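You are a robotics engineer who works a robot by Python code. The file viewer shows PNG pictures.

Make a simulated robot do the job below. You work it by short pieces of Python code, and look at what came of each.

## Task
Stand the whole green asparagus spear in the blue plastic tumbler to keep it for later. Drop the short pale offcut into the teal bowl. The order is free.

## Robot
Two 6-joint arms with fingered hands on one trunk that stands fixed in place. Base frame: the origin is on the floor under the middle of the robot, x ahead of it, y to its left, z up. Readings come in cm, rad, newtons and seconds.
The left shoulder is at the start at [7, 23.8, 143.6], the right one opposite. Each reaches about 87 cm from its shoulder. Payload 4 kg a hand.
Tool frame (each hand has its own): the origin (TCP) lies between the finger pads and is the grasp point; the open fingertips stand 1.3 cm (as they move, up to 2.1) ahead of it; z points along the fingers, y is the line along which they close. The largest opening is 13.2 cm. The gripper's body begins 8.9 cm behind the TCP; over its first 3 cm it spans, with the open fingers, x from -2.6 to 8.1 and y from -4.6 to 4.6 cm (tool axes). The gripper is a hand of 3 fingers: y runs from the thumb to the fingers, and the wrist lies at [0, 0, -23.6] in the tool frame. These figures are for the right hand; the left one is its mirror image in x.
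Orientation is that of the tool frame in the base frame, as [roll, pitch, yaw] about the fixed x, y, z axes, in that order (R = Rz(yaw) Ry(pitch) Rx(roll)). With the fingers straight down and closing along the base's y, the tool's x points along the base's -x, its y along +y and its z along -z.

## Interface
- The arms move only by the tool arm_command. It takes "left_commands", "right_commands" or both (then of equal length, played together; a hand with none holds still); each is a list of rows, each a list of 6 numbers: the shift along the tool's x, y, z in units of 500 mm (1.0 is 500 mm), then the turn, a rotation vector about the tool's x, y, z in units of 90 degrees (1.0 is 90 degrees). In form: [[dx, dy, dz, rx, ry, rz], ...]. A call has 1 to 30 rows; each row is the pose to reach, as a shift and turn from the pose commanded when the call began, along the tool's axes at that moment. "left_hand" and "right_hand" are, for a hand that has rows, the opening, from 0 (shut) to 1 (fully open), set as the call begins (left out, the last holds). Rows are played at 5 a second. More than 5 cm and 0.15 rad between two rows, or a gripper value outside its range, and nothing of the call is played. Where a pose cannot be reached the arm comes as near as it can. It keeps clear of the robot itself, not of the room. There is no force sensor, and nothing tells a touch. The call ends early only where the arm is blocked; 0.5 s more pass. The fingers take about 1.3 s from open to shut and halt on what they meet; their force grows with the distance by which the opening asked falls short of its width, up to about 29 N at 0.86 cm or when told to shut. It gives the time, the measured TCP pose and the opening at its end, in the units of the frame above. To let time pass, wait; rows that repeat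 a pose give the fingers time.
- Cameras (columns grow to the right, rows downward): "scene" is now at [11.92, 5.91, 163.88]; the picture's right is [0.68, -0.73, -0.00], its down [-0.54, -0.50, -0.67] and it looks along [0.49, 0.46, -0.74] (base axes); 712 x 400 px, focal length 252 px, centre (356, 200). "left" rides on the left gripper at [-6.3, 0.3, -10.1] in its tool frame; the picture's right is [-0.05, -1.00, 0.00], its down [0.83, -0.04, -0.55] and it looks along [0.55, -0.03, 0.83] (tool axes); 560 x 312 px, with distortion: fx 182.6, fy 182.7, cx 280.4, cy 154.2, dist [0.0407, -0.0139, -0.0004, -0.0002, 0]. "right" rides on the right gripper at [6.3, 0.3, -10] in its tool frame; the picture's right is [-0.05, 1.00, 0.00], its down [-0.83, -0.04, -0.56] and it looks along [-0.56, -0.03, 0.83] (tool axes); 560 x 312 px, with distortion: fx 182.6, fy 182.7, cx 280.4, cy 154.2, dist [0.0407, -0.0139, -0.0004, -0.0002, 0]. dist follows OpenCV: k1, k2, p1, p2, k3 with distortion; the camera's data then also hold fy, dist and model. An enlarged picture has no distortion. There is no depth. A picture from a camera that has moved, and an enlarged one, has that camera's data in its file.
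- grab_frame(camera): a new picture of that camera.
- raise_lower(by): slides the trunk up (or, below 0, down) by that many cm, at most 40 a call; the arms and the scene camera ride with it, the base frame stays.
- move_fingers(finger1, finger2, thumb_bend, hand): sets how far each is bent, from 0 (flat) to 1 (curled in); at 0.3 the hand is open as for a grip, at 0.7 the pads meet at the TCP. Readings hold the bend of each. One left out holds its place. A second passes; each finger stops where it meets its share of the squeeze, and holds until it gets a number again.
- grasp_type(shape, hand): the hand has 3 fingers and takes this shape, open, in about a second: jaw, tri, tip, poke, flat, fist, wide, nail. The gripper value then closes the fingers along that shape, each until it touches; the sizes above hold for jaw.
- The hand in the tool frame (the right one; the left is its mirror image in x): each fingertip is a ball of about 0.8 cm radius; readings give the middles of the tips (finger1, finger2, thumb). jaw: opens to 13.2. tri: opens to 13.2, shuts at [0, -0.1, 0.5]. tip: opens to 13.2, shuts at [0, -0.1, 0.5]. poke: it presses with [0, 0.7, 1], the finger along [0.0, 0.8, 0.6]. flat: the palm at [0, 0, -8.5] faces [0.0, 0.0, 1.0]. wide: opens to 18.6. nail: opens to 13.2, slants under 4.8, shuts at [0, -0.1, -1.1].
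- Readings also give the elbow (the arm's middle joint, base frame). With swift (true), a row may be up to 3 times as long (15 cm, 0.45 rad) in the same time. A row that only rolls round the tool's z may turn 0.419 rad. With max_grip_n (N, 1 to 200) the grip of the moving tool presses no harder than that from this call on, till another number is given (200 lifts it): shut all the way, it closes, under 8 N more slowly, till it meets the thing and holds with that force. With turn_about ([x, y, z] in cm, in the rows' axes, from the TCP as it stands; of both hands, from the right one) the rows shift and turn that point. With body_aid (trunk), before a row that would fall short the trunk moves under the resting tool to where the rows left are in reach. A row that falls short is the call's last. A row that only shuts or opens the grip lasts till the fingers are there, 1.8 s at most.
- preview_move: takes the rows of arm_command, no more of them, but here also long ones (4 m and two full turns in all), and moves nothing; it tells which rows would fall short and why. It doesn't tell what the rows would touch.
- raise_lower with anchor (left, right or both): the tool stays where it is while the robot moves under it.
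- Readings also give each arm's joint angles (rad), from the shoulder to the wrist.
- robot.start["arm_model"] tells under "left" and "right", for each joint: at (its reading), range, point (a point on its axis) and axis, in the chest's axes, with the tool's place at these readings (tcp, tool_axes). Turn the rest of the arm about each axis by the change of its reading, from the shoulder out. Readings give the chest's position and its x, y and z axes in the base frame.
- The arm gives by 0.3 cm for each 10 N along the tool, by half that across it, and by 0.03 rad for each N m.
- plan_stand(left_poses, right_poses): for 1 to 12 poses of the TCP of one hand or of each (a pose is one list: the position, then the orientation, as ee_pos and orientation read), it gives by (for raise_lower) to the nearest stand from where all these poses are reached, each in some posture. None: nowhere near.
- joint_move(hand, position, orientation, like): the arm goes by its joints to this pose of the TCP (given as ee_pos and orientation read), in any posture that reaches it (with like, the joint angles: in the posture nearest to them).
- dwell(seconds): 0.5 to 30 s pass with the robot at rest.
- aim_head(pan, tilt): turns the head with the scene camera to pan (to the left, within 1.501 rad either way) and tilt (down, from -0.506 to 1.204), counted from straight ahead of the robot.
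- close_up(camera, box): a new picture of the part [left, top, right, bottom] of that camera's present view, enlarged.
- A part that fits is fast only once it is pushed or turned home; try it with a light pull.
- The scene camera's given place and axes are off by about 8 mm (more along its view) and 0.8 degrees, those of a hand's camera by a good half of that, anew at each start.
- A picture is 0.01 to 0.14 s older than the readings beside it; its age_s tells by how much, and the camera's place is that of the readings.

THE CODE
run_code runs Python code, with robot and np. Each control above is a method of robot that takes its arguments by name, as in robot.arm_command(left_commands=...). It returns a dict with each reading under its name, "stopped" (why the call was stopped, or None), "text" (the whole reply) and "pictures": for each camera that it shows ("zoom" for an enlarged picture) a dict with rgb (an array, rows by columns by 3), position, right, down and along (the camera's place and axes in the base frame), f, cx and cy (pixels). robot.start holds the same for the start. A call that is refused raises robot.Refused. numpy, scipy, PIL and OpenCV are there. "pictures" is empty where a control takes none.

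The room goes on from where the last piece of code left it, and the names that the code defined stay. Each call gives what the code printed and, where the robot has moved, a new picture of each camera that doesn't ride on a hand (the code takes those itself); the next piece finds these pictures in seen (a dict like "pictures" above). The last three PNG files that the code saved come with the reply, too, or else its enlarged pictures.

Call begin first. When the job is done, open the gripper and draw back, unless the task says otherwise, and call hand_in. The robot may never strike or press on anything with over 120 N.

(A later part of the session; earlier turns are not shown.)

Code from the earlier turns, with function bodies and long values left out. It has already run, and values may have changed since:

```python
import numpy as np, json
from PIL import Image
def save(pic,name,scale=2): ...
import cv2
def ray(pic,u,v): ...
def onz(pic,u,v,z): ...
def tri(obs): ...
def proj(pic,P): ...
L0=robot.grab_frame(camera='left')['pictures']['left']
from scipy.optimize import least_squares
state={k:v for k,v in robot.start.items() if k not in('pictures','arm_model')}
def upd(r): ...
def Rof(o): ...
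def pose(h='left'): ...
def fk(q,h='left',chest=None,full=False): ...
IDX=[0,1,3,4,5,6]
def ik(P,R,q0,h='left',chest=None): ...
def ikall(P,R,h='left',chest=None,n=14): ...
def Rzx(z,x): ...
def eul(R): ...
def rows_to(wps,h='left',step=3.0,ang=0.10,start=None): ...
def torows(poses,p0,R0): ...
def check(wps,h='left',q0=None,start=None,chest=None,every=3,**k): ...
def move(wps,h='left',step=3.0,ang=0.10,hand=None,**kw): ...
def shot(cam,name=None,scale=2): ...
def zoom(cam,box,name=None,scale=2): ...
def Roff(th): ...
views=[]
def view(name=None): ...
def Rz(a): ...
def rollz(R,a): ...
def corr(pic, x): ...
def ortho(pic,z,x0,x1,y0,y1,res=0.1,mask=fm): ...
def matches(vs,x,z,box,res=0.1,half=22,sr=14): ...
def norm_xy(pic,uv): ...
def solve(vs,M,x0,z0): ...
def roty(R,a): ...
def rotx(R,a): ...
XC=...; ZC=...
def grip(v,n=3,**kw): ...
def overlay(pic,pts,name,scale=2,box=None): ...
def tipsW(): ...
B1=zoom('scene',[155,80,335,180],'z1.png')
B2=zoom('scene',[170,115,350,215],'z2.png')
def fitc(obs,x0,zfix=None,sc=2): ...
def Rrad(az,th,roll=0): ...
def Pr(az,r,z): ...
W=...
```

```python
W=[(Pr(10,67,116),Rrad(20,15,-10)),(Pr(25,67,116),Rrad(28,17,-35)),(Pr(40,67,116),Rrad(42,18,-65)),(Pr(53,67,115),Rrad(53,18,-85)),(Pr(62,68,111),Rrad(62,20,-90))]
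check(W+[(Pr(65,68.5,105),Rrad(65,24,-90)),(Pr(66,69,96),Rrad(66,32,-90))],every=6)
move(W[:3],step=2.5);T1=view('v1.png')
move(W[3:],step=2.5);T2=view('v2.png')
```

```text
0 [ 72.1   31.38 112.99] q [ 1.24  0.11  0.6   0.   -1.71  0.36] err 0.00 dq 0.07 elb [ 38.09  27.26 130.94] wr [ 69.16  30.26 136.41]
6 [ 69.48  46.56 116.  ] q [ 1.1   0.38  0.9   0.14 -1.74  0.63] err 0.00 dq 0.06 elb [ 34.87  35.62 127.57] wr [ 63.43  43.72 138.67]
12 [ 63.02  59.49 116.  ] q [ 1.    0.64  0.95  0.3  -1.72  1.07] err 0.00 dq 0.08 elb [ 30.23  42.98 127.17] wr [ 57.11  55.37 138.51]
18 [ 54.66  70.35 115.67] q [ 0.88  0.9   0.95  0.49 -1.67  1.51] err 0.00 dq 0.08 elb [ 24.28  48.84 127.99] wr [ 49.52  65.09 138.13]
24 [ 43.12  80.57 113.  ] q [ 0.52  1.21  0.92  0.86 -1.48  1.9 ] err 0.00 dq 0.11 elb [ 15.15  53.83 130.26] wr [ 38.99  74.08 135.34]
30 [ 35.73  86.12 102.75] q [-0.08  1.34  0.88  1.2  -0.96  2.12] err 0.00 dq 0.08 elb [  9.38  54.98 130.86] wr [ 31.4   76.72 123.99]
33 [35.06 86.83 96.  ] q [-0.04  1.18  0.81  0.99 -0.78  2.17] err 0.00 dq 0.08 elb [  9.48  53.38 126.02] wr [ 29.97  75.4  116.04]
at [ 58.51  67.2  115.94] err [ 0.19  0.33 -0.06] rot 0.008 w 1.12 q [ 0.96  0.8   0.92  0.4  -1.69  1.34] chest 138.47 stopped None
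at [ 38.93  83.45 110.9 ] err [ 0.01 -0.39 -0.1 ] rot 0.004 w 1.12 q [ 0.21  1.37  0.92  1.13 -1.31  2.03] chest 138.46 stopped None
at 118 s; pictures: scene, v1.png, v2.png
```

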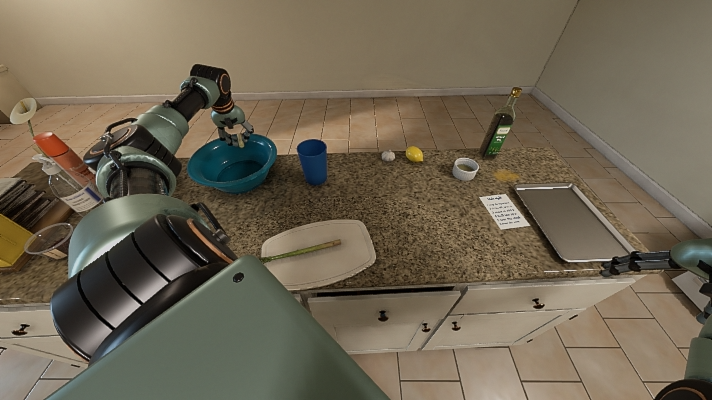

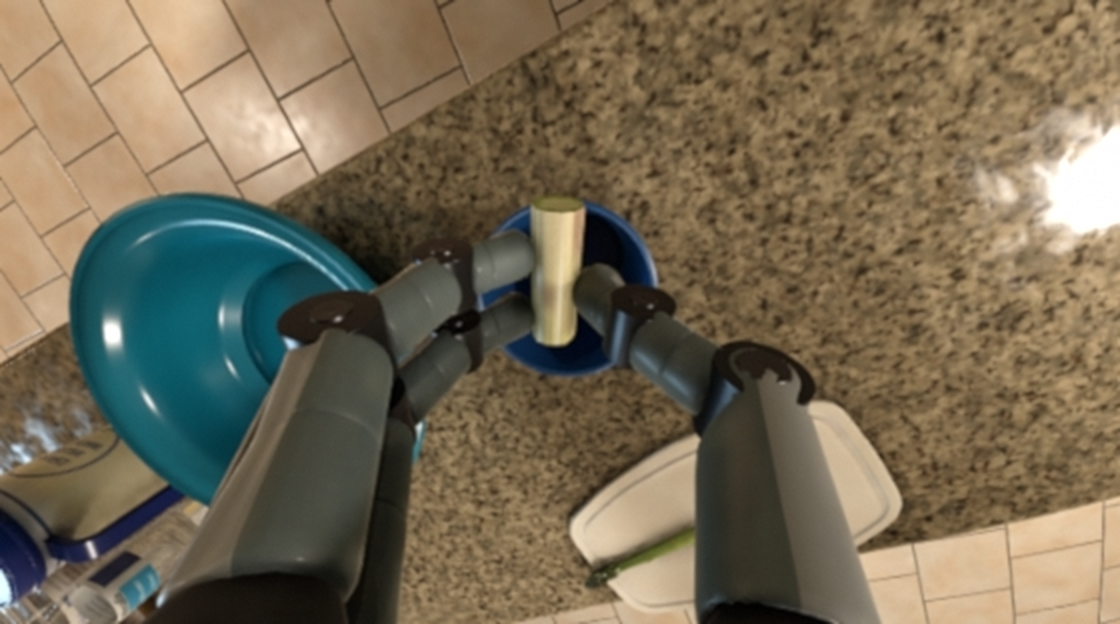

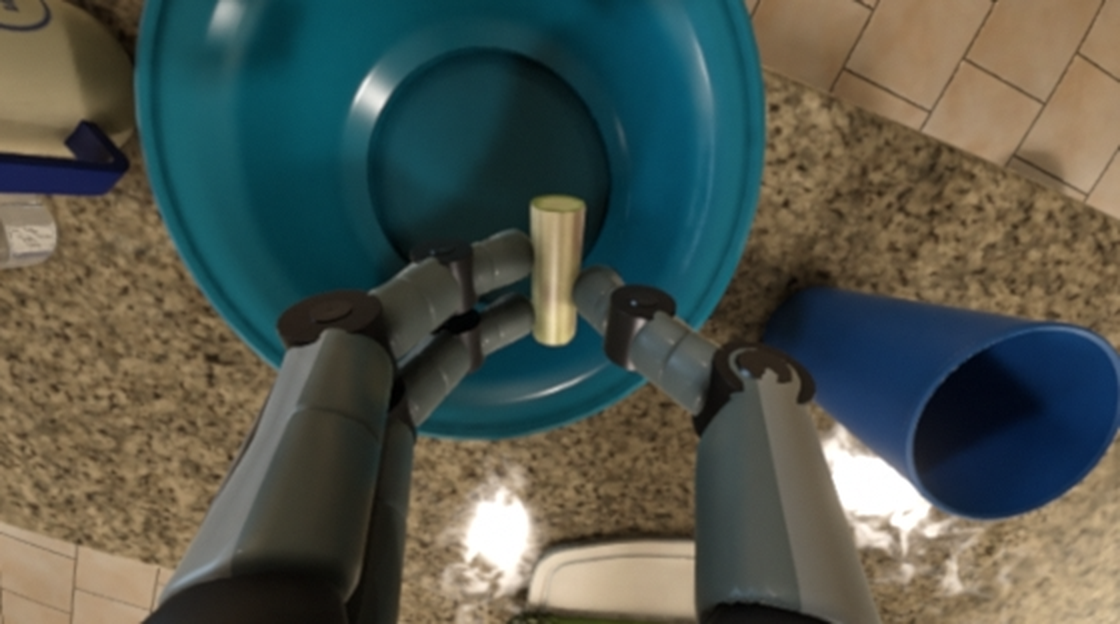

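```python
t1=corr(T1,XC);t2=corr(T2,XC);t0=corr(views[1],XC)
print('tumbler rim');TR=fitc([(t1,[(500,224),(520,209),(600,205),(640,235),(657,275),(600,371),(565,376),(525,366),(500,350)]),(t2,[(906,455),(925,397),(980,347),(1050,322),(1100,333),(1110,440),(1060,492),(985,520),(930,500)]),(t0,[(443,572),(460,592),(500,601),(530,596)])],[55,69,105,4])
print('bowl rim');BR=fitc([(t1,[(69,300),(90,232),(130,203),(190,192),(260,208),(330,246),(80,380),(120,440),(200,503)]),(t2,[(146,5),(135,90),(150,190),(200,290),(260,358),(490,440),(560,428),(640,385),(720,300),(757,200),(766,110),(750,5)])],[33,88,102,14])
print('bowl floor');fitc([(t2,[(368,160),(385,97),(430,60),(490,47),(550,68),(595,120),(611,175),(385,235)])],[33,88,92,8],ZC+1)
print('tumbler foot');fitc([(t2,[(765,335),(778,305),(797,290)])],[54,67,92,4],ZC)
S2=zoom('scene',[245,205,385,295],'z1.png')
```

```text
tumbler rim
[ 55.87  67.3  106.87   5.25] rms 0.17
bowl rim
[ 37.03  89.62 102.61  15.31] rms 0.15
bowl floor
[36.88 89.69 93.17  9.03] rms 0.06
tumbler foot
[56.42 67.21 92.17  4.25] rms 0.00
at 118 s; pictures: z1.png
```

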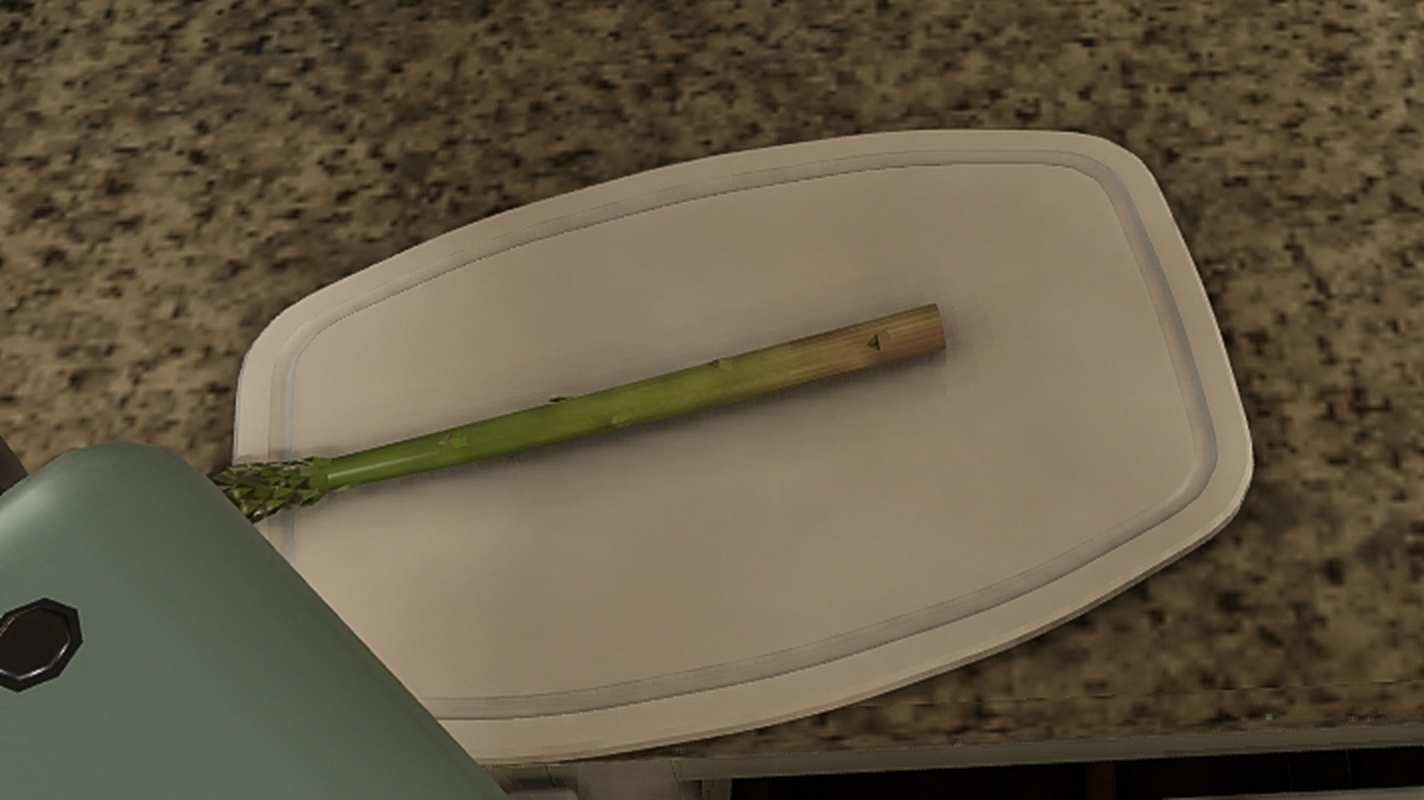

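```python
W=[([37.5,86.5,105],Rrad(64,24,-90)),([36.8,88.3,97],Rrad(65,31,-90))]
check(W,every=2)
move(W,step=1.5);T3=view('v1.png')
t3=corr(T3,XC)
zoom('scene',[170,100,350,200],'z1.png',1);
```

```text
0 [ 38.47  84.47 108.95] q [ 0.24  1.31  0.87  1.06 -1.26  2.01] err 0.00 dq 0.07 elb [ 11.68  54.95 131.24] wr [ 34.57  76.87 130.98]
2 [ 37.5  86.5 105. ] q [ 0.25  1.25  0.77  1.   -1.13  1.97] err 0.00 dq 0.06 elb [ 12.23  54.35 129.33] wr [ 33.29  77.87 126.59]
4 [37.03 87.7  99.67] q [ 0.23  1.16  0.69  0.94 -0.94  1.97] err 0.00 dq 0.09 elb [ 12.61  53.34 126.66] wr [ 32.19  77.46 120.4 ]
5 [36.8 88.3 97. ] q [ 0.27  1.1   0.6   0.88 -0.85  1.94] err 0.00 dq 0.10 elb [ 13.54  52.54 125.28] wr [ 31.66  77.28 117.26]
at [36.86 88.59 97.2 ] err [0.06 0.29 0.2 ] rot 0.007 w 1.12 q [ 0.23  1.12  0.63  0.9  -0.84  1.96] chest 138.46 stopped None
at 122 s; pictures: scene, v1.png, z1.png
```

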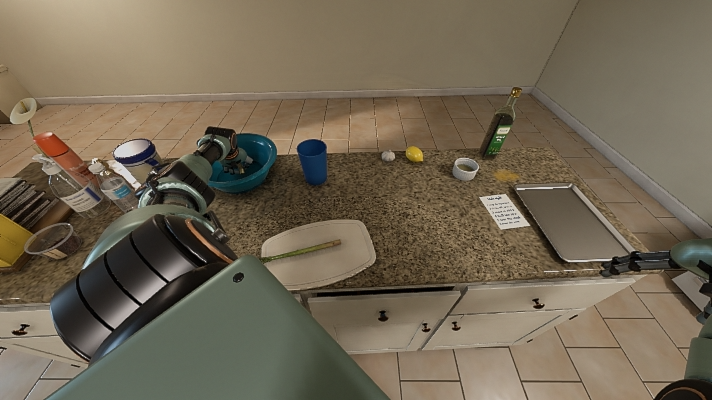

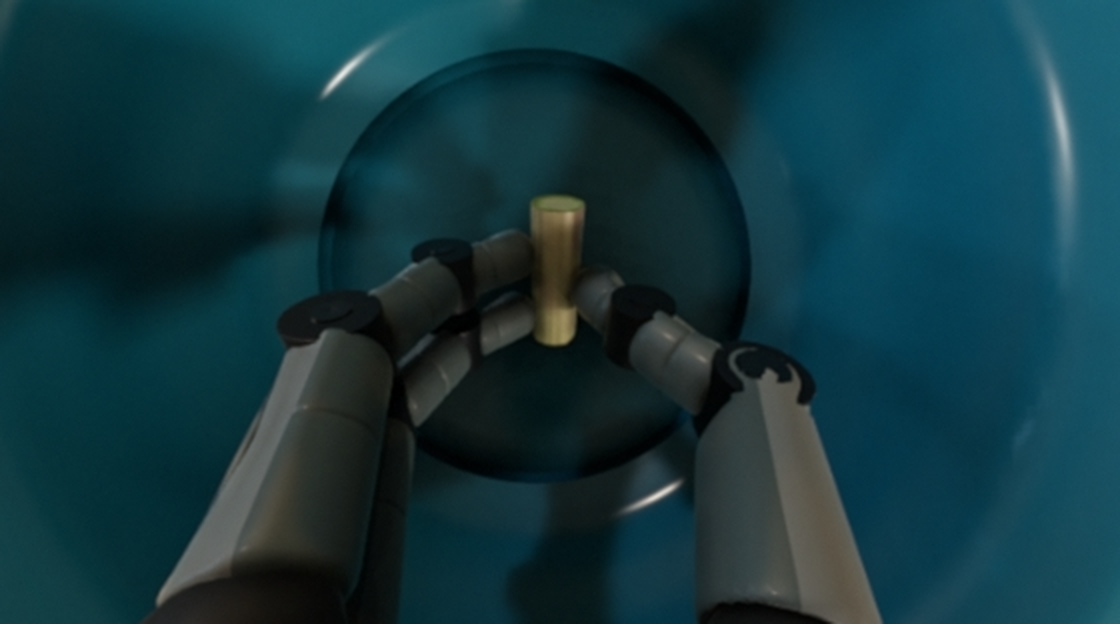

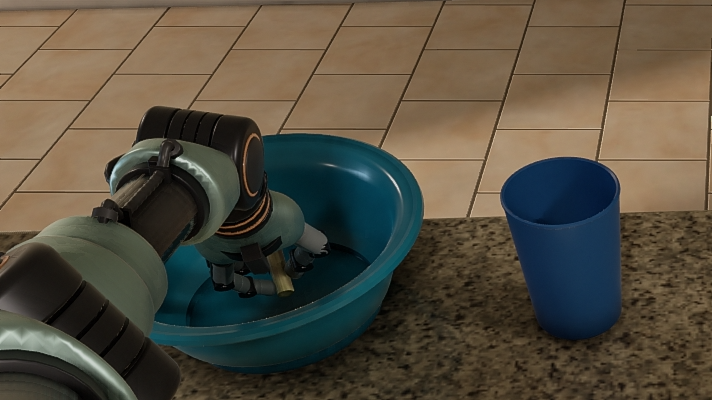

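```python
grip(0.35,n=5)
view('v1.png')
move([([37.5,86.5,105],Rrad(64,24,-90)),(Pr(62,68,112),Rrad(62,20,-90))],step=2);T4=view('v2.png')
```

```text
hand 0.35 w 4.55 tips [[-1.19, 3.12, 0.6], [1.21, 3.07, 0.61], [0.01, -3.16, 0.36]] bend [0.56, 0.56, 0.56] None
at [ 39.2   83.72 111.95] err [ 0.28 -0.12 -0.05] rot 0.006 w 4.55 q [ 0.27  1.36  0.9   1.1  -1.33  2.02] chest 138.46 stopped None
at 129 s; pictures: scene, v1.png, v2.png
```

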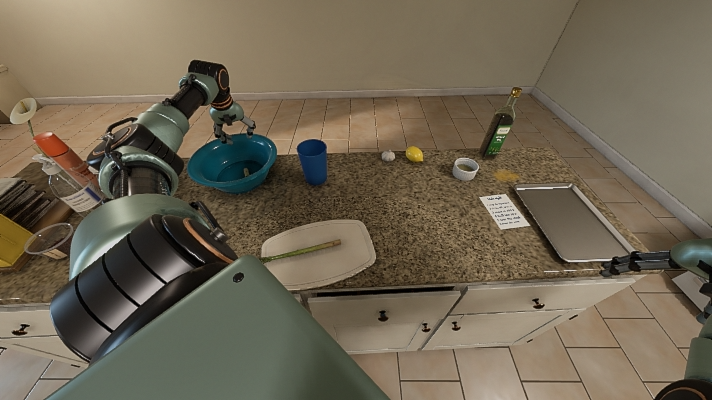

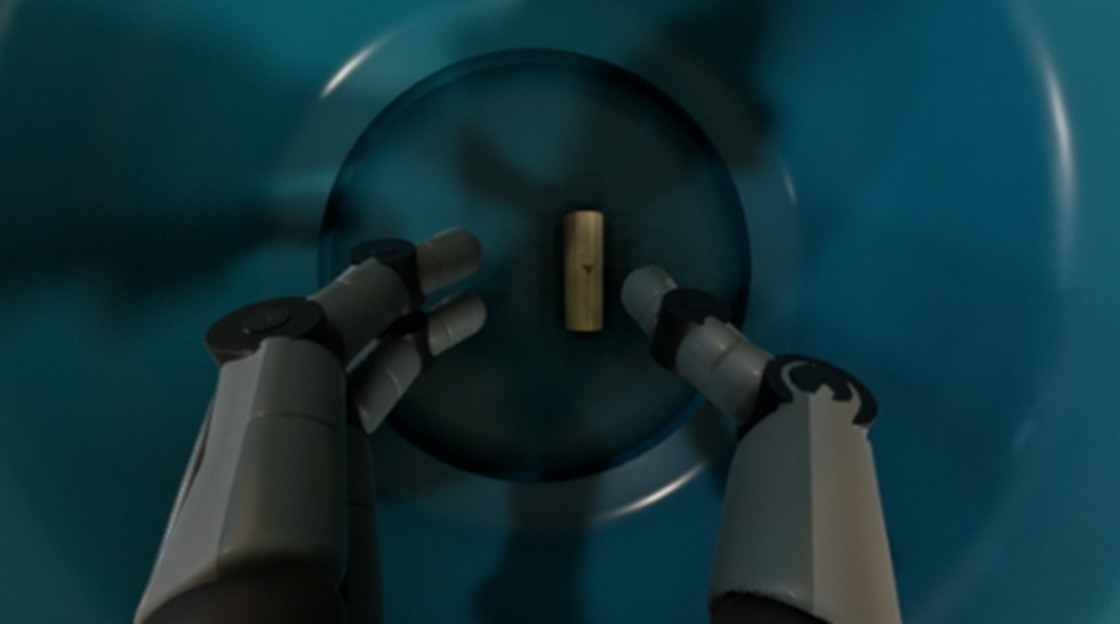

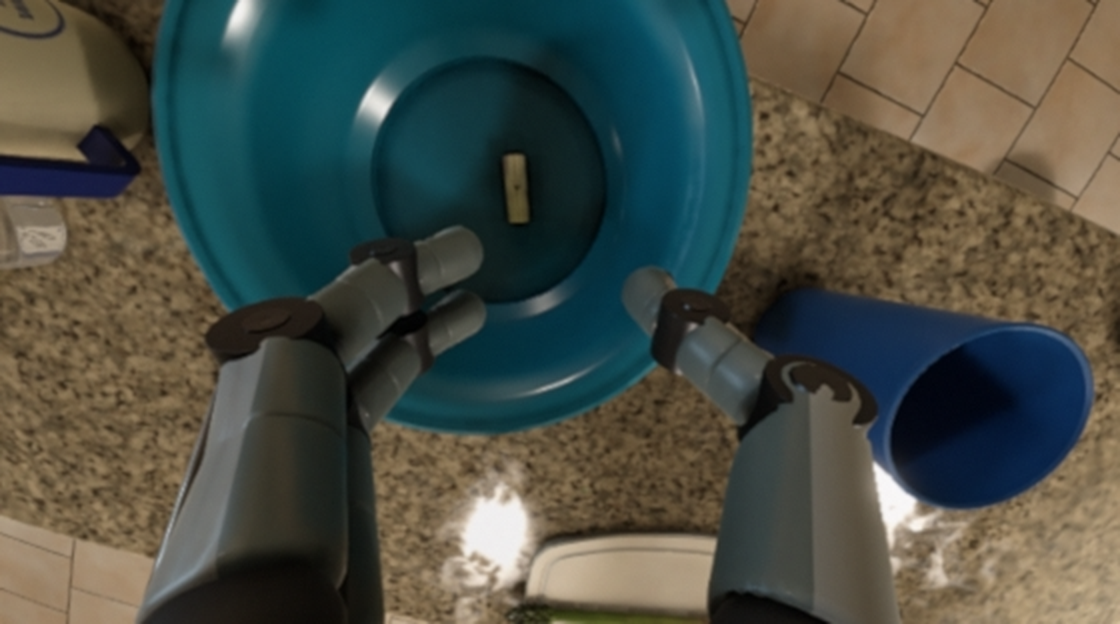

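```python
c=lambda p:corr(p,XC)
butt,e=tri([(c(views[0]),212,186),(c(views[6]),221.5,269)]);print(butt,e)
tip,e=tri([(c(views[0]),179.5,238),(c(T1),294,291),(c(T4),255,305)]);print(tip,e)
print(onz(S2,941/2,326/2,94),onz(S2,215/2,495/2,94))
for z in (93.5,94,94.5):print(onz(c(views[0]),212,186,z),onz(c(views[6]),221.5,269,z),onz(c(T1),294,291,z))
b=butt-tip;b[2]=0;print(np.linalg.norm(b));b/=np.linalg.norm(b)
G=butt-17*b;print(G,b)
Rg=Rzx([0,0,-1],b)
for ch in (149,147,144):
    print(ch,[q[IDX] for q in ikall(np.array([G[0],G[1],94.7]),Rg,chest=ch,n=6)],[q[IDX] for q in ikall(np.array([G[0],G[1],100]),Rg,chest=ch,n=6)])
def Rt(az,lean):
    a=np.radians(az);t=np.radians(lean);d=np.array([np.cos(a),np.sin(a),0])
    return Rzx(d*np.cos(t)-np.array([0,0,1])*np.sin(t),[0,0,-1])
for az in (0,20,42,60):
  for ch in (149,):
    print('tumb',az,ch,[q[IDX] for q in ikall(np.array([58,69,109.5]),Rt(az,20),chest=ch,n=6)],[q[IDX] for q in ikall(np.array([58,69,127]),Rt(az,10),chest=ch,n=6)])
```

```text
[30.2  42.75 87.44] [0.38, 0.38]
[19.04 52.09 95.31] [2.36, 1.2, 1.28]
[39.14 38.28 94.  ] [18.73 50.72 94.  ]
[36.15 40.4  93.5 ] [40.05 38.83 93.5 ] [18.65 51.5  93.5 ]
[36.64 40.17 94.  ] [40.86 38.54 94.  ] [19.29 51.73 94.  ]
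[37.14 39.94 94.5 ] [41.67 38.25 94.5 ] [19.93 51.96 94.5 ]
14.549125577991276
[17.16 53.66 87.44] [ 0.77 -0.64  0.  ]
149 [] []
147 [] []
144 [] []
tumb 0 149 [array([ 0.26,  0.87,  0.66,  2.34, -0.65, -0.11])] [array([-0.23,  1.33,  1.2 ,  0.14,  0.39,  2.77])]
tumb 20 149 [array([ 0.02,  0.86,  1.09, -1.85,  0.07, -1.96]), array([ 0.02,  0.86,  1.09,  1.29, -0.07,  1.18])] [array([-0.48,  1.51,  1.5 , -0.85, -0.4 , -2.23]), array([-0.48,  1.51,  1.5 ,  2.29,  0.4 ,  0.92])]
tumb 42 149 [array([ 0.1 ,  0.72,  1.21,  2.71,  0.51, -0.28]), array([ 0.1 ,  0.72,  1.21, -0.44, -0.51,  2.86])] [array([-0.04,  1.06,  1.61,  2.86,  0.78, -0.15]), array([-0.04,  1.06,  1.61, -0.28, -0.78,  2.99])]
tumb 60 149 [array([ 0.27,  0.56,  1.12,  2.48,  0.82, -0.18]), array([ 0.27,  0.56,  1.12, -0.66, -0.82,  2.97])] [array([-1.08,  2.39,  1.53, -2.71,  1.14,  1.09]), array([ 0.23,  0.75,  1.53,  2.63,  1.08, -0.33]), array([ 0.23,  0.75,  1.53, -0.51, -1.08,  2.81])]
at 129 s; pictures: none, as the robot has not moved
```

```python
butt,e=tri([(c(L0),212,186),(c(views[6]),221.5,269)]);print(butt,e)
tip,e=tri([(c(L0),179.5,238),(c(T1),294,291),(c(T4),255,305)]);print(tip,e)
butt=onz(c(views[6]),221.5,269,94);tip=onz(c(T1),294,291,94)
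b=butt-tip;b[2]=0;print(np.linalg.norm(b));b/=np.linalg.norm(b)
G=butt-17*b;print(G,b)
Rg=Rzx([0,0,-1],b)
for ch in (149,147,144):
    print(ch,[q[IDX] for q in ikall(np.array([G[0],G[1],94.7]),Rg,chest=ch,n=6)],[q[IDX] for q in ikall(np.array([G[0],G[1],99]),Rg,chest=ch,n=6)])
```

```text
[39.93 38.79 93.41] [0.08, 0.08]
[18.74 51.48 93.57] [0.32, 0.05, 0.31]
25.283392557161743
[26.35 47.41 94.  ] [ 0.85 -0.52  0.  ]
149 [array([-0.66,  1.09,  1.84, -2.21,  1.06,  1.3 ]), array([-0.66,  1.09,  1.84,  0.93, -1.06, -1.84])] []
147 [array([-0.75,  1.25,  1.9 , -2.13,  0.96,  1.41]), array([-0.75,  1.25,  1.9 ,  1.01, -0.96, -1.74])] []
144 [] []
at 129 s; pictures: none, as the robot has not moved
```

```python
butt=np.array([39.93,38.79,93.4]);tip=np.array([18.74,51.48,93.5])
b=butt-tip;b[2]=0;b/=np.linalg.norm(b)
r=upd(robot.raise_lower(by=state['trunk travel left (down, up)'][1]-0.1));print(pose()[0],state['chest position'],state['trunk travel left (down, up)'])
Rg=Rzx([0,0,-1],-b)
def S(s,z): p=butt-s*b; p[2]=z; return p
W=[([50,66,118],Rrad(45,10,-60)),([47,48,109],Rg),(S(3,104),Rg),(S(9,100),Rg),(S(14,97.5),Rg),(S(17,96),Rg),(S(17,94.2),Rg)]
check(W,every=2)
```

```text
[ 39.26  83.69 122.52] [0.5, 0.28, 149.32] [-93.9, 0.1]
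0 [ 40.45  81.72 122.02] q [ 0.29  1.32  0.95  1.06 -1.37  1.97] err 0.00 dq 0.05 elb [ 12.14  55.06 142.47] wr [ 36.54  75.2  144.39]
2 [ 42.84  77.79 121.01] q [ 0.31  1.27  1.05  1.03 -1.43  1.88] err 0.00 dq 0.05 elb [ 12.67  54.63 141.1 ] wr [ 38.91  72.22 143.64]
4 [ 45.23  73.86 120.01] q [ 0.37  1.18  1.11  0.95 -1.51  1.76] err 0.00 dq 0.06 elb [ 14.11  53.71 139.08] wr [ 41.47  69.24 142.88]
6 [ 47.61  69.93 119.  ] q [ 0.45  1.08  1.14  0.86 -1.59  1.62] err 0.00 dq 0.07 elb [ 16.22  52.27 136.93] wr [ 44.21  66.21 142.09]
8 [ 50.  66. 118.] q [ 0.53  0.96  1.15  0.75 -1.68  1.47] err 0.00 dq 0.08 elb [ 18.79  50.32 135.  ] wr [ 47.11  63.1  141.27]
10 [ 49.33  62.   116.  ] q [ 0.42  0.96  1.28  0.81 -1.69  1.4 ] err 0.00 dq 0.06 elb [ 17.26  50.2  133.65] wr [ 46.86  59.93 139.41]
12 [ 48.67  58.   114.  ] q [ 0.35  0.92  1.38  0.84 -1.71  1.31] err 0.00 dq 0.05 elb [ 16.33  49.61 132.17] wr [ 46.76  56.67 137.52]
14 [ 48.  54. 112.] q [ 0.3   0.87  1.46  0.82 -1.75  1.21] err 0.00 dq 0.05 elb [ 15.9   48.47 130.37] wr [ 46.79  53.31 135.59]
16 [ 47.33  50.   110.  ] q [ 0.27  0.79  1.53  0.77 -1.79  1.09] err 0.00 dq 0.06 elb [ 15.83  46.71 128.27] wr [ 46.92  49.81 133.63]
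18 [ 45.07  46.47 108.  ] q [ 0.17  0.76  1.65  0.77 -1.79  1.08] err 0.00 dq 0.09 elb [ 13.76  46.03 126.83] wr [ 45.08  46.47 131.63]
20 [ 41.21  43.4  106.  ] q [-0.01  0.78  1.81  0.79 -1.74  1.2 ] err 0.00 dq 0.08 elb [  9.84  46.59 126.54] wr [ 41.22  43.4  129.63]
22 [ 37.36  40.33 104.  ] q [-0.16  0.78  1.95  0.77 -1.68  1.29] err 0.00 dq 0.07 elb [  6.3   46.47 126.24] wr [ 37.37  40.33 127.63]
24 [ 33.92  42.39 101.33] q [-0.33  0.91  1.95  0.85 -1.48  1.33] err 0.00 dq 0.10 elb [  3.39  49.35 129.76] wr [ 33.93  42.39 124.96]
26 [30.06 44.7  98.75] q [-0.53  1.06  1.93  0.92 -1.24  1.36] err 0.00 dq 0.14 elb [  1.64  52.02 134.31] wr [ 30.07  44.7  122.38]
28 [26.63 46.75 96.75] q [-0.71  1.19  1.91  0.97 -1.02  1.4 ] err 0.00 dq 0.08 elb [  1.45  53.78 138.29] wr [ 26.64  46.75 120.38]
30 [25.35 47.52 94.2 ] q [-0.69  1.08  1.84  0.92 -1.03  1.31] err 0.00 dq 0.15 elb [ -0.34  52.3  135.75] wr [ 25.36  47.52 117.83]
at 131 s; pictures: scene
```

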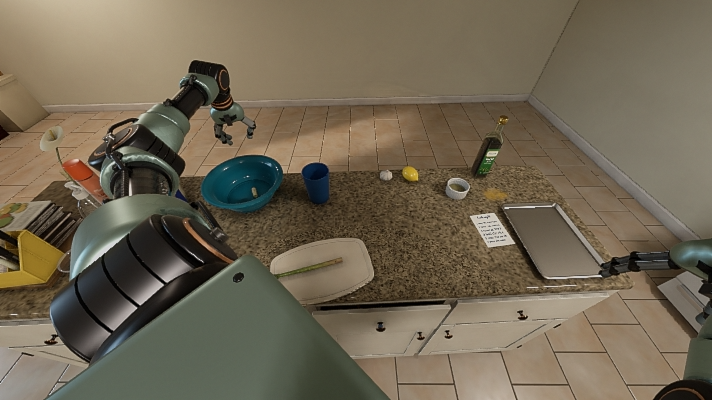

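```python
move(W[:2],step=3);A1=view('v1.png')
move(W[2:3],step=2);A2=view();Z2=zoom('left',[180,60,380,260],'z1.png',3)
move(W[3:4],step=2);A3=view('v2.png')
```

```text
at [ 46.82  48.27 109.25] err [-0.18  0.27  0.25] rot 0.005 w 4.55 q [ 0.24  0.77  1.57  0.78 -1.81  1.03] chest 149.23 stopped None
at [ 37.32  39.82 104.05] err [-0.04 -0.51  0.05] rot 0.002 w 4.55 q [-0.18  0.79  1.97  0.78 -1.67  1.31] chest 149.38 stopped None
at [32.17 43.54 99.92] err [-0.04  0.13 -0.08] rot 0.004 w 4.55 q [-0.44  0.99  1.94  0.89 -1.35  1.35] chest 149.2 stopped None
at 142 s; pictures: scene, v1.png, z1.png, v2.png
```

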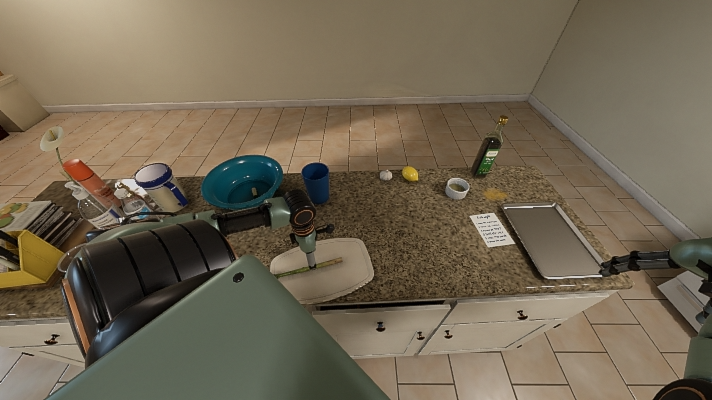

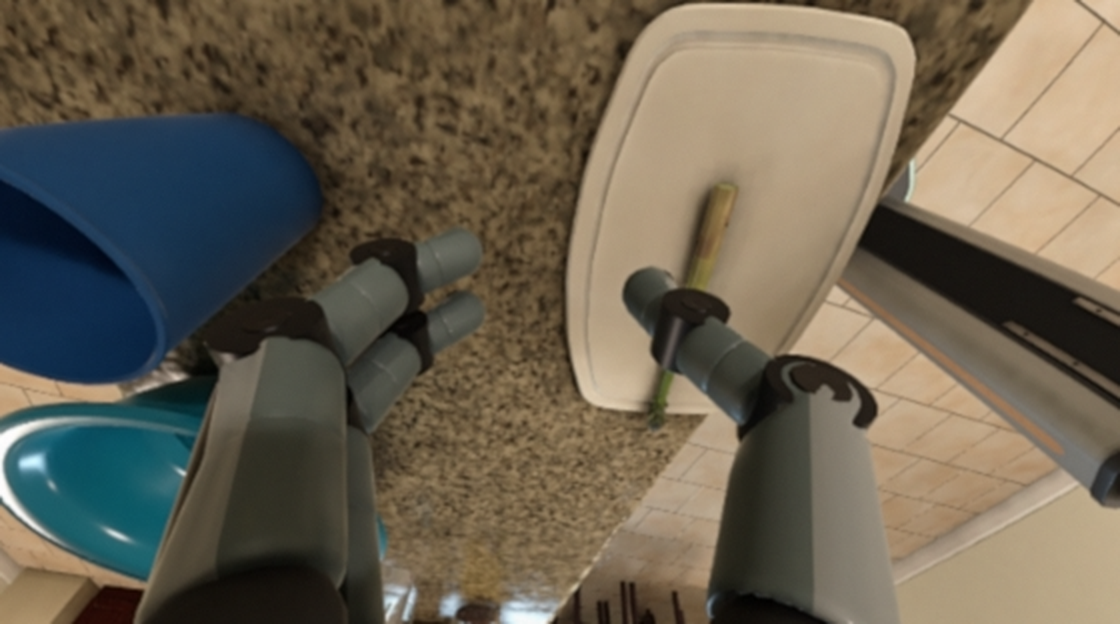

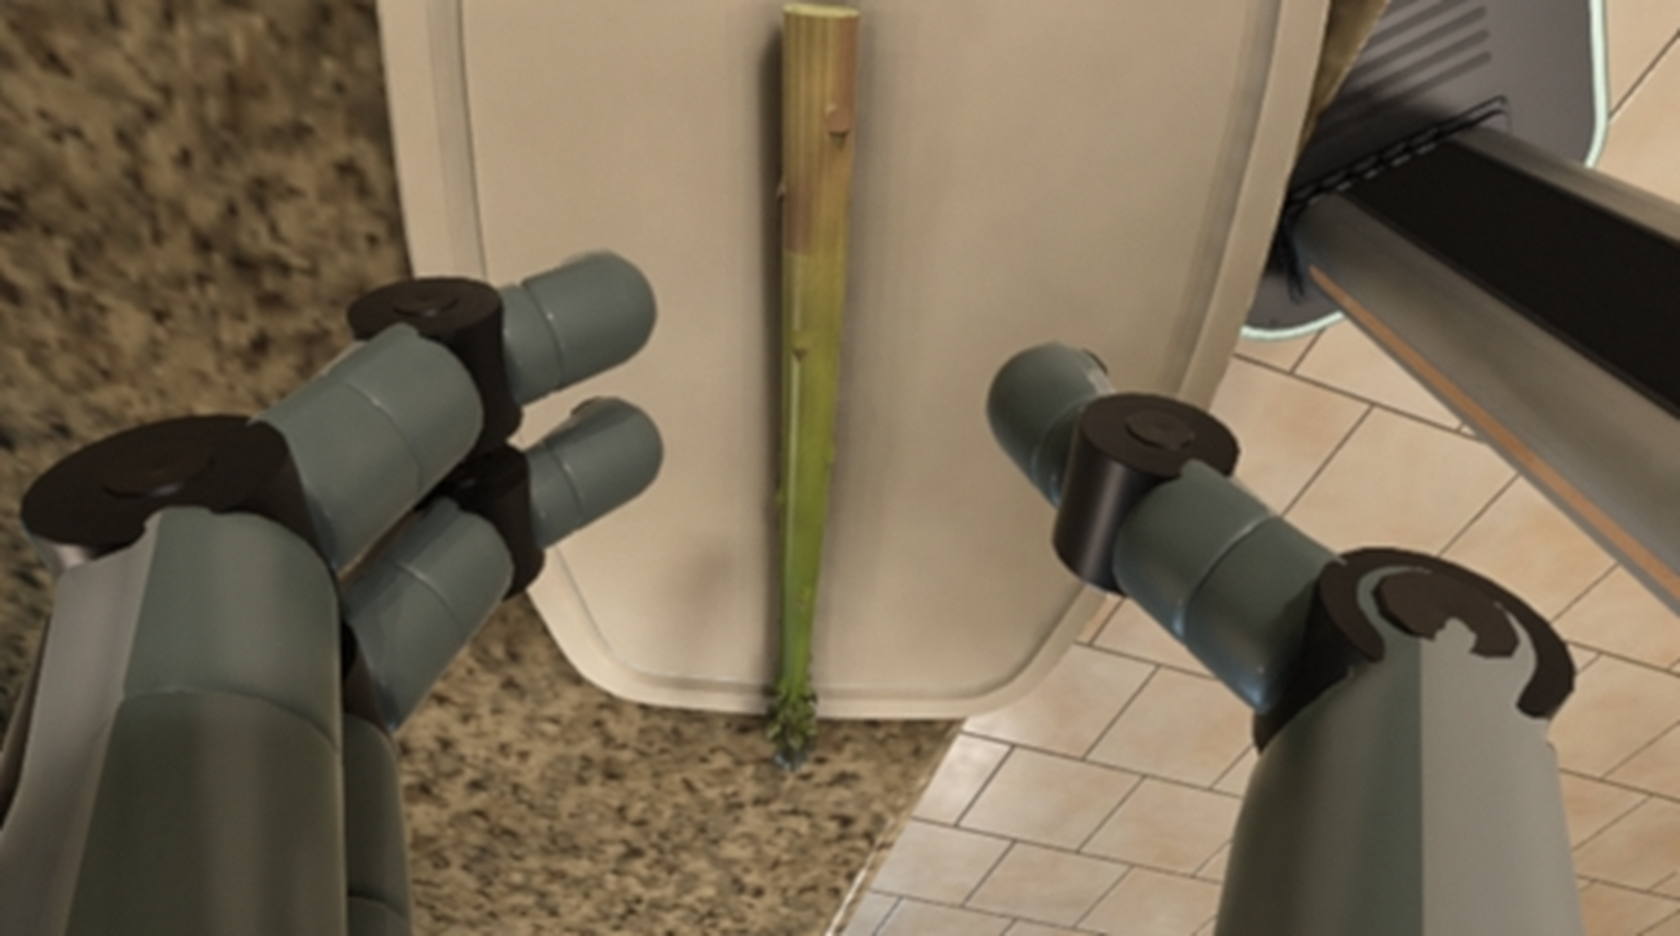

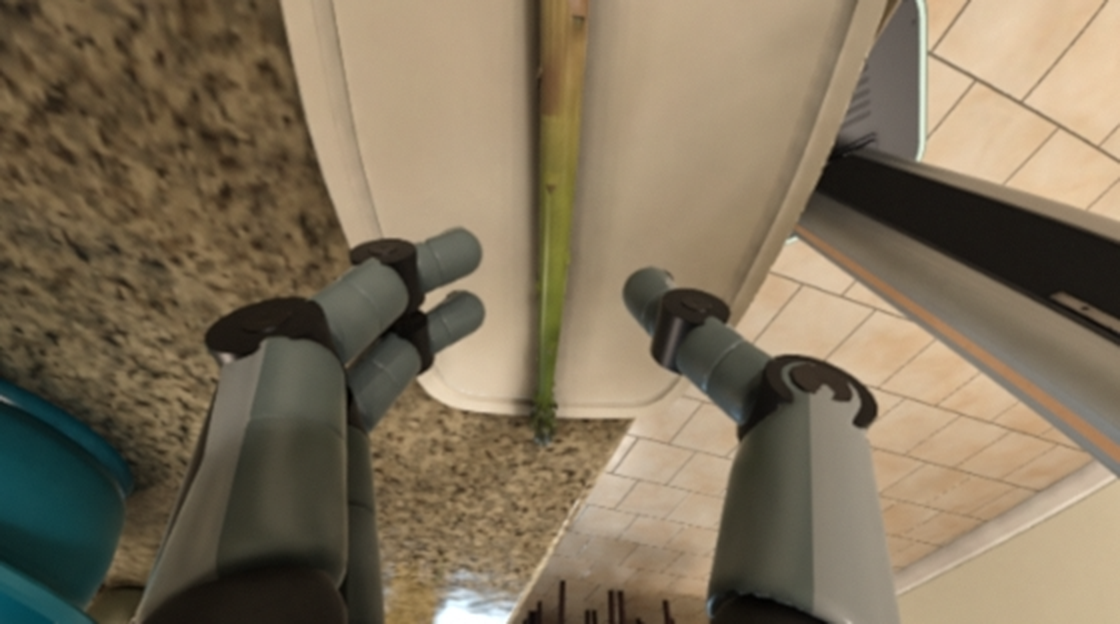

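```python
n=np.array([-b[1],b[0],0]) # away from robot
grip(1.0,n=4)
W2=[(S(6,101)-7*n,Rg),(S(2,101)+7*n,Rg),(S(9,100),Rg)]
check(W2,every=3)
ZS=[]
for i,w_ in enumerate(W2):
    move([w_],step=2);robot.dwell(seconds=0.5)
    p=shot('left');uv=proj(c(p),S(13,93.4))[0]
    z=zoom('left',[uv[0]-130,uv[1]-73,uv[0]+130,uv[1]+73]);ZS.append((p,z))
    save(p,'v%d.png'%i)
```

```text
hand 1.0 w 13.17 tips [[-1.18, 7.4, 0.42], [1.12, 7.37, 0.47], [-0.01, -7.61, 0.45]] bend [0.3, 0.3, 0.3] None
0 [ 31.87  40.97 100.3 ] q [-0.4   0.91  1.99  0.82 -1.45  1.36] err 0.00 dq 0.09 elb [  1.86  49.06 129.93] wr [ 31.91  41.   123.93]
3 [ 33.31  37.86 101.  ] q [-0.31  0.74  2.02  0.7  -1.61  1.33] err 0.00 dq 0.08 elb [  2.55  45.36 125.73] wr [ 33.32  37.86 124.63]
6 [ 39.69  43.83 101.  ] q [-0.08  0.74  1.74  0.74 -1.62  1.14] err 0.00 dq 0.10 elb [  8.05  45.33 125.35] wr [ 39.7   43.83 124.63]
9 [ 37.01  44.62 100.5 ] q [-0.19  0.84  1.79  0.82 -1.53  1.19] err 0.00 dq 0.10 elb [  5.65  47.56 127.56] wr [ 37.02  44.62 124.13]
11 [ 32.21  43.41 100.  ] q [-0.42  0.98  1.93  0.89 -1.37  1.34] err 0.00 dq 0.11 elb [  2.37  50.4  131.68] wr [ 32.22  43.41 123.63]
at [ 31.36  36.02 100.8 ] err [ 0.17  0.15 -0.2 ] rot 0.010 w 13.17 q [-0.39  0.72  2.11  0.65 -1.61  1.38] chest 149.24 stopped None
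at [ 41.65  45.62 101.14] err [-0.16 -0.2   0.14] rot 0.007 w 13.17 q [-0.02  0.74  1.66  0.75 -1.61  1.09] chest 149.24 stopped None
at [32.17 43.7  99.97] err [-0.04  0.29 -0.03] rot 0.008 w 13.17 q [-0.45  1.01  1.95  0.9  -1.34  1.35] chest 149.26 stopped None
at 150 s; pictures: scene, v0.png, v1.png, v2.png
```

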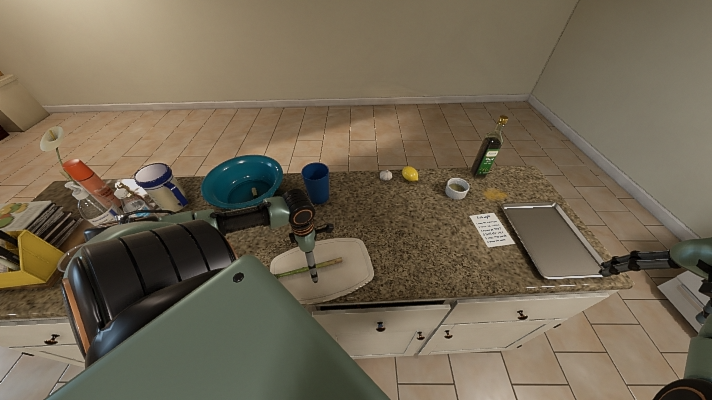

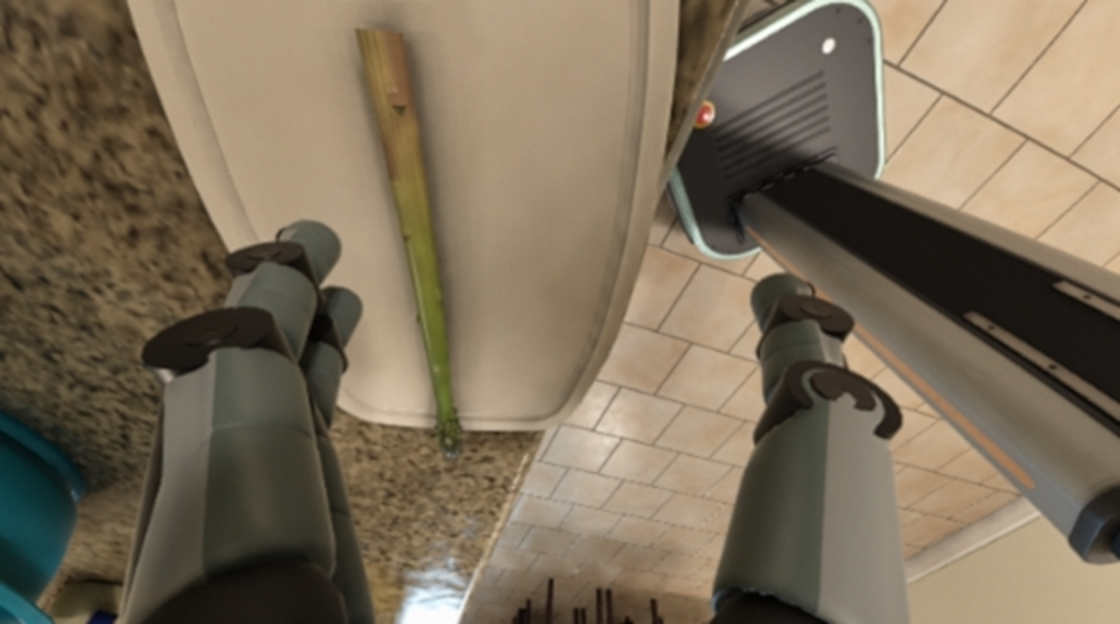

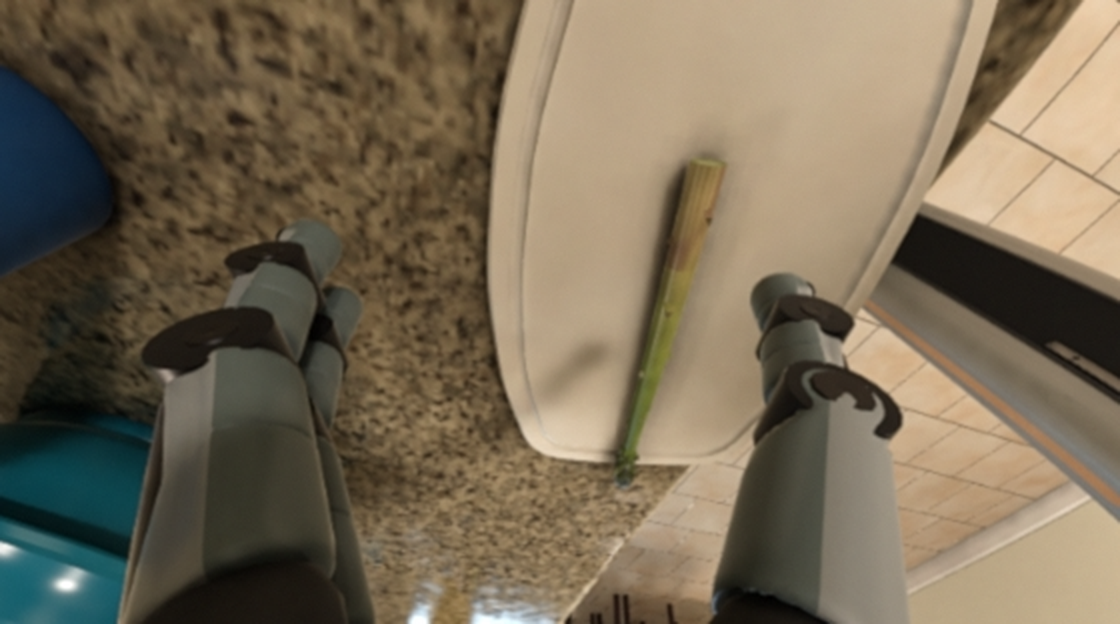

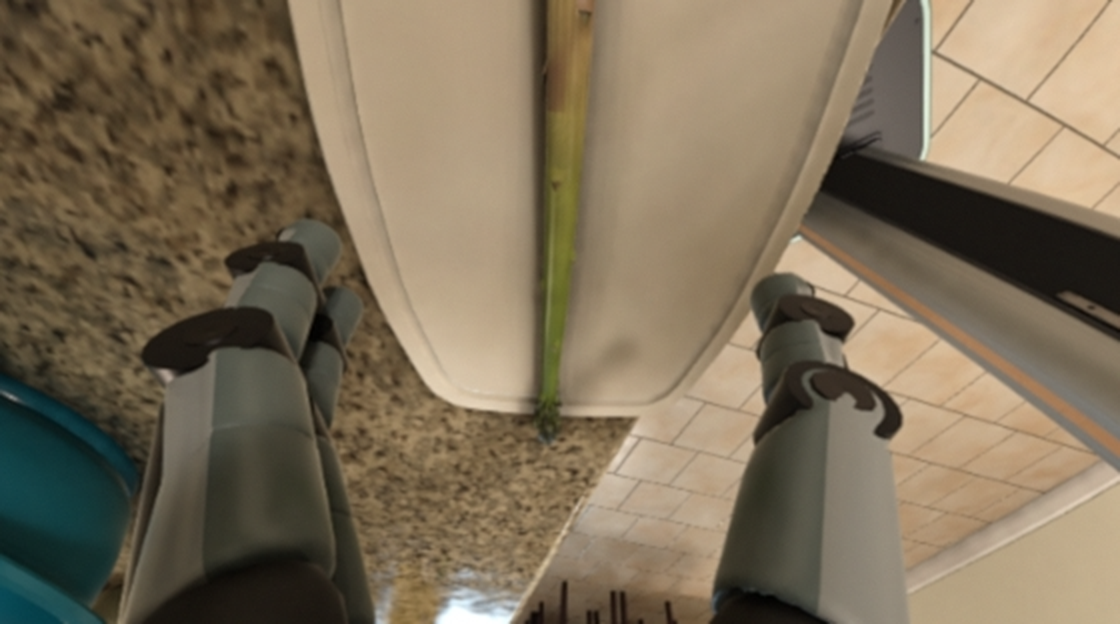

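```python
def strip(pic,z,s0=-2,s1=28,hw=3,res=0.02):
    ss=np.arange(s0,s1,res);ts=np.arange(-hw,hw,res);SS,TT=np.meshgrid(ss,ts)
    P=np.array([butt[0],butt[1],z])-SS.reshape(-1,1)*b+TT.reshape(-1,1)*n
    uv=proj(pic,P).astype(np.float32)
    return cv2.remap(pic['rgb'],uv[:,0].reshape(SS.shape),uv[:,1].reshape(SS.shape),cv2.INTER_CUBIC),ss,ts
st=[strip(c(z),93.4) for p,z in ZS]
Image.fromarray(np.vstack([s[0] for s in st])).save('o.png')
for s_ in (8,10,12,14,16,17,18,20):
    rows=[];
    for (im,ss,ts),(p,z) in zip(st,ZS):
        k=np.argmin(abs(ss-s_));col=im[:,k-10:k+10].astype(float).mean(1)
        g=(col[:,1]-col[:,2])/(col.sum(1)+1);th=(g.max()+np.median(g))/2
        idx=np.where(g>th)[0];t0_,t1_=ts[idx.min()],ts[idx.max()]
        o=c(z)['position'];on=(o-butt)@n;oz=o[2]-93.4
        tm=(t0_+t1_)/2;rows.append((tm,(on-tm)/oz,(t1_-t0_)*oz/np.hypot(oz,on-tm)))
    rows=np.array(rows);sol=np.linalg.lstsq(np.c_[np.ones(3),-rows[:,1]],rows[:,0],rcond=None)[0]
    print(s_,'lat %.2f z %.2f'%(sol[0],93.4+sol[1]),'dia',rows[:,2],rows[:,0])
```

```text
8 lat 0.03 z 93.50 dia [1.43 1.55 1.44] [ 0.07 -0.01  0.04]
10 lat 0.06 z 93.49 dia [1.36 1.49 1.38] [0.09 0.02 0.07]
12 lat 0.12 z 93.47 dia [1.32 1.44 1.46] [0.13 0.07 0.17]
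14 lat 0.14 z 93.45 dia [1.23 1.38 1.26] [0.16 0.12 0.15]
16 lat 0.16 z 93.56 dia [1.13 1.16 1.16] [0.21 0.08 0.2 ]
17 lat 0.23 z 93.44 dia [1.08 1.25 1.12] [0.24 0.21 0.24]
18 lat 0.23 z 93.53 dia [1.02 1.07 1.04] [0.27 0.17 0.26]
20 lat 0.27 z 93.53 dia [1.   0.97 0.96] [0.3  0.2  0.32]
at 150 s; pictures: o.png
```

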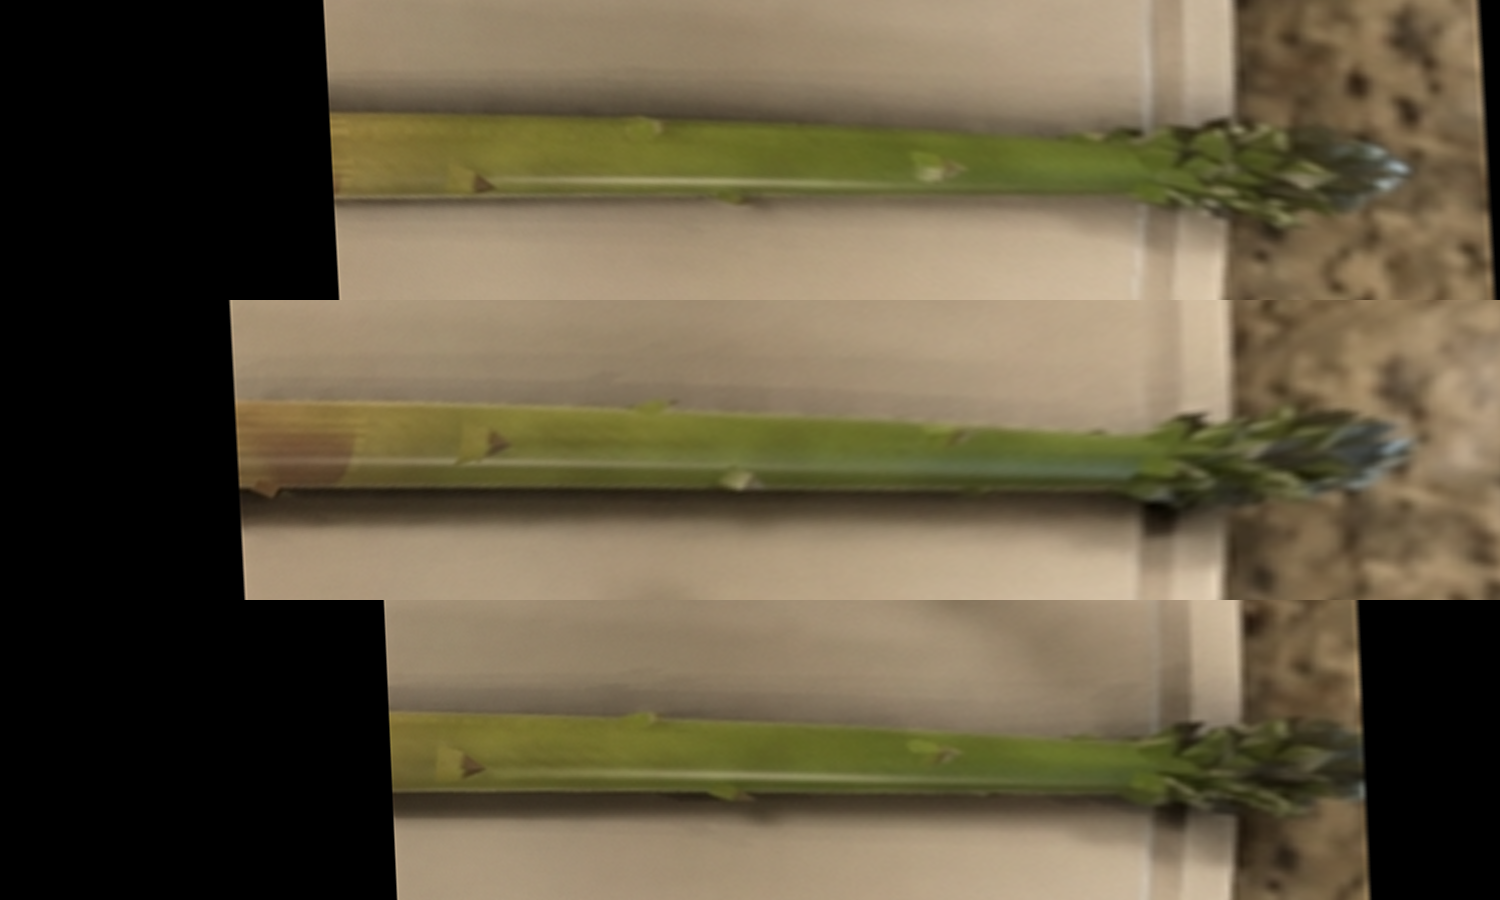

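```python
st=[strip(c(p),92.7,s0=-4,s1=26,hw=14,res=0.06) for p,z in ZS]
Image.fromarray(np.hstack([s[0] for s in st])).save('o.png')
for s_ in (3,6):
  for (im,ss,ts),(p,z) in zip(st,ZS):
    k=np.argmin(abs(ss-s_));col=im[:,k-3:k+3].astype(float).mean((1,2));g=np.gradient(col)
    m=(ts>7)&(ts<13);o=c(p)['position']
    print(s_,'cam n %.1f'%((o-butt)@n),'max fall at',ts[m][np.argmin(g[m])])
grip(0.27,n=6)
def SG(s,z): return S(s,z)+n*(0.03+(s-8)*0.02)
move([(SG(14,97.5),Rg),(SG(16,96),Rg)],step=1.2);robot.dwell(seconds=.5)
upd(robot.dwell(seconds=.5));print(tipsW())
z=zoom('left',[180,75,380,187])
overlay(corr(z,XC),np.vstack([tipsW()]+[SG(s,93.48) for s in range(10,24,2)]),'z1.png')
```

```text
3 cam n -6.7 max fall at 10.180000000000199
3 cam n 6.9 max fall at 10.240000000000201
3 cam n 0.3 max fall at 10.360000000000202
6 cam n -6.7 max fall at 10.4200000000002
6 cam n 6.9 max fall at 10.480000000000203
6 cam n 0.3 max fall at 10.600000000000204
hand 0.27 w 3.42 tips [[-1.19, 2.54, 0.48], [1.17, 2.59, 0.58], [-0.01, -2.67, 0.42]] bend [0.59, 0.59, 0.59] None
at [26.39 47.04 95.62] err [ 0.09 -0.13 -0.38] rot 0.004 w 3.42 q [-0.71  1.16  1.88  0.95 -1.01  1.38] chest 149.33 stopped None
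[[28.74 48.61 95.17]
 [26.74 49.85 95.07]
 [25.07 44.73 95.23]]
at 156 s; pictures: scene, o.png, z1.png
```

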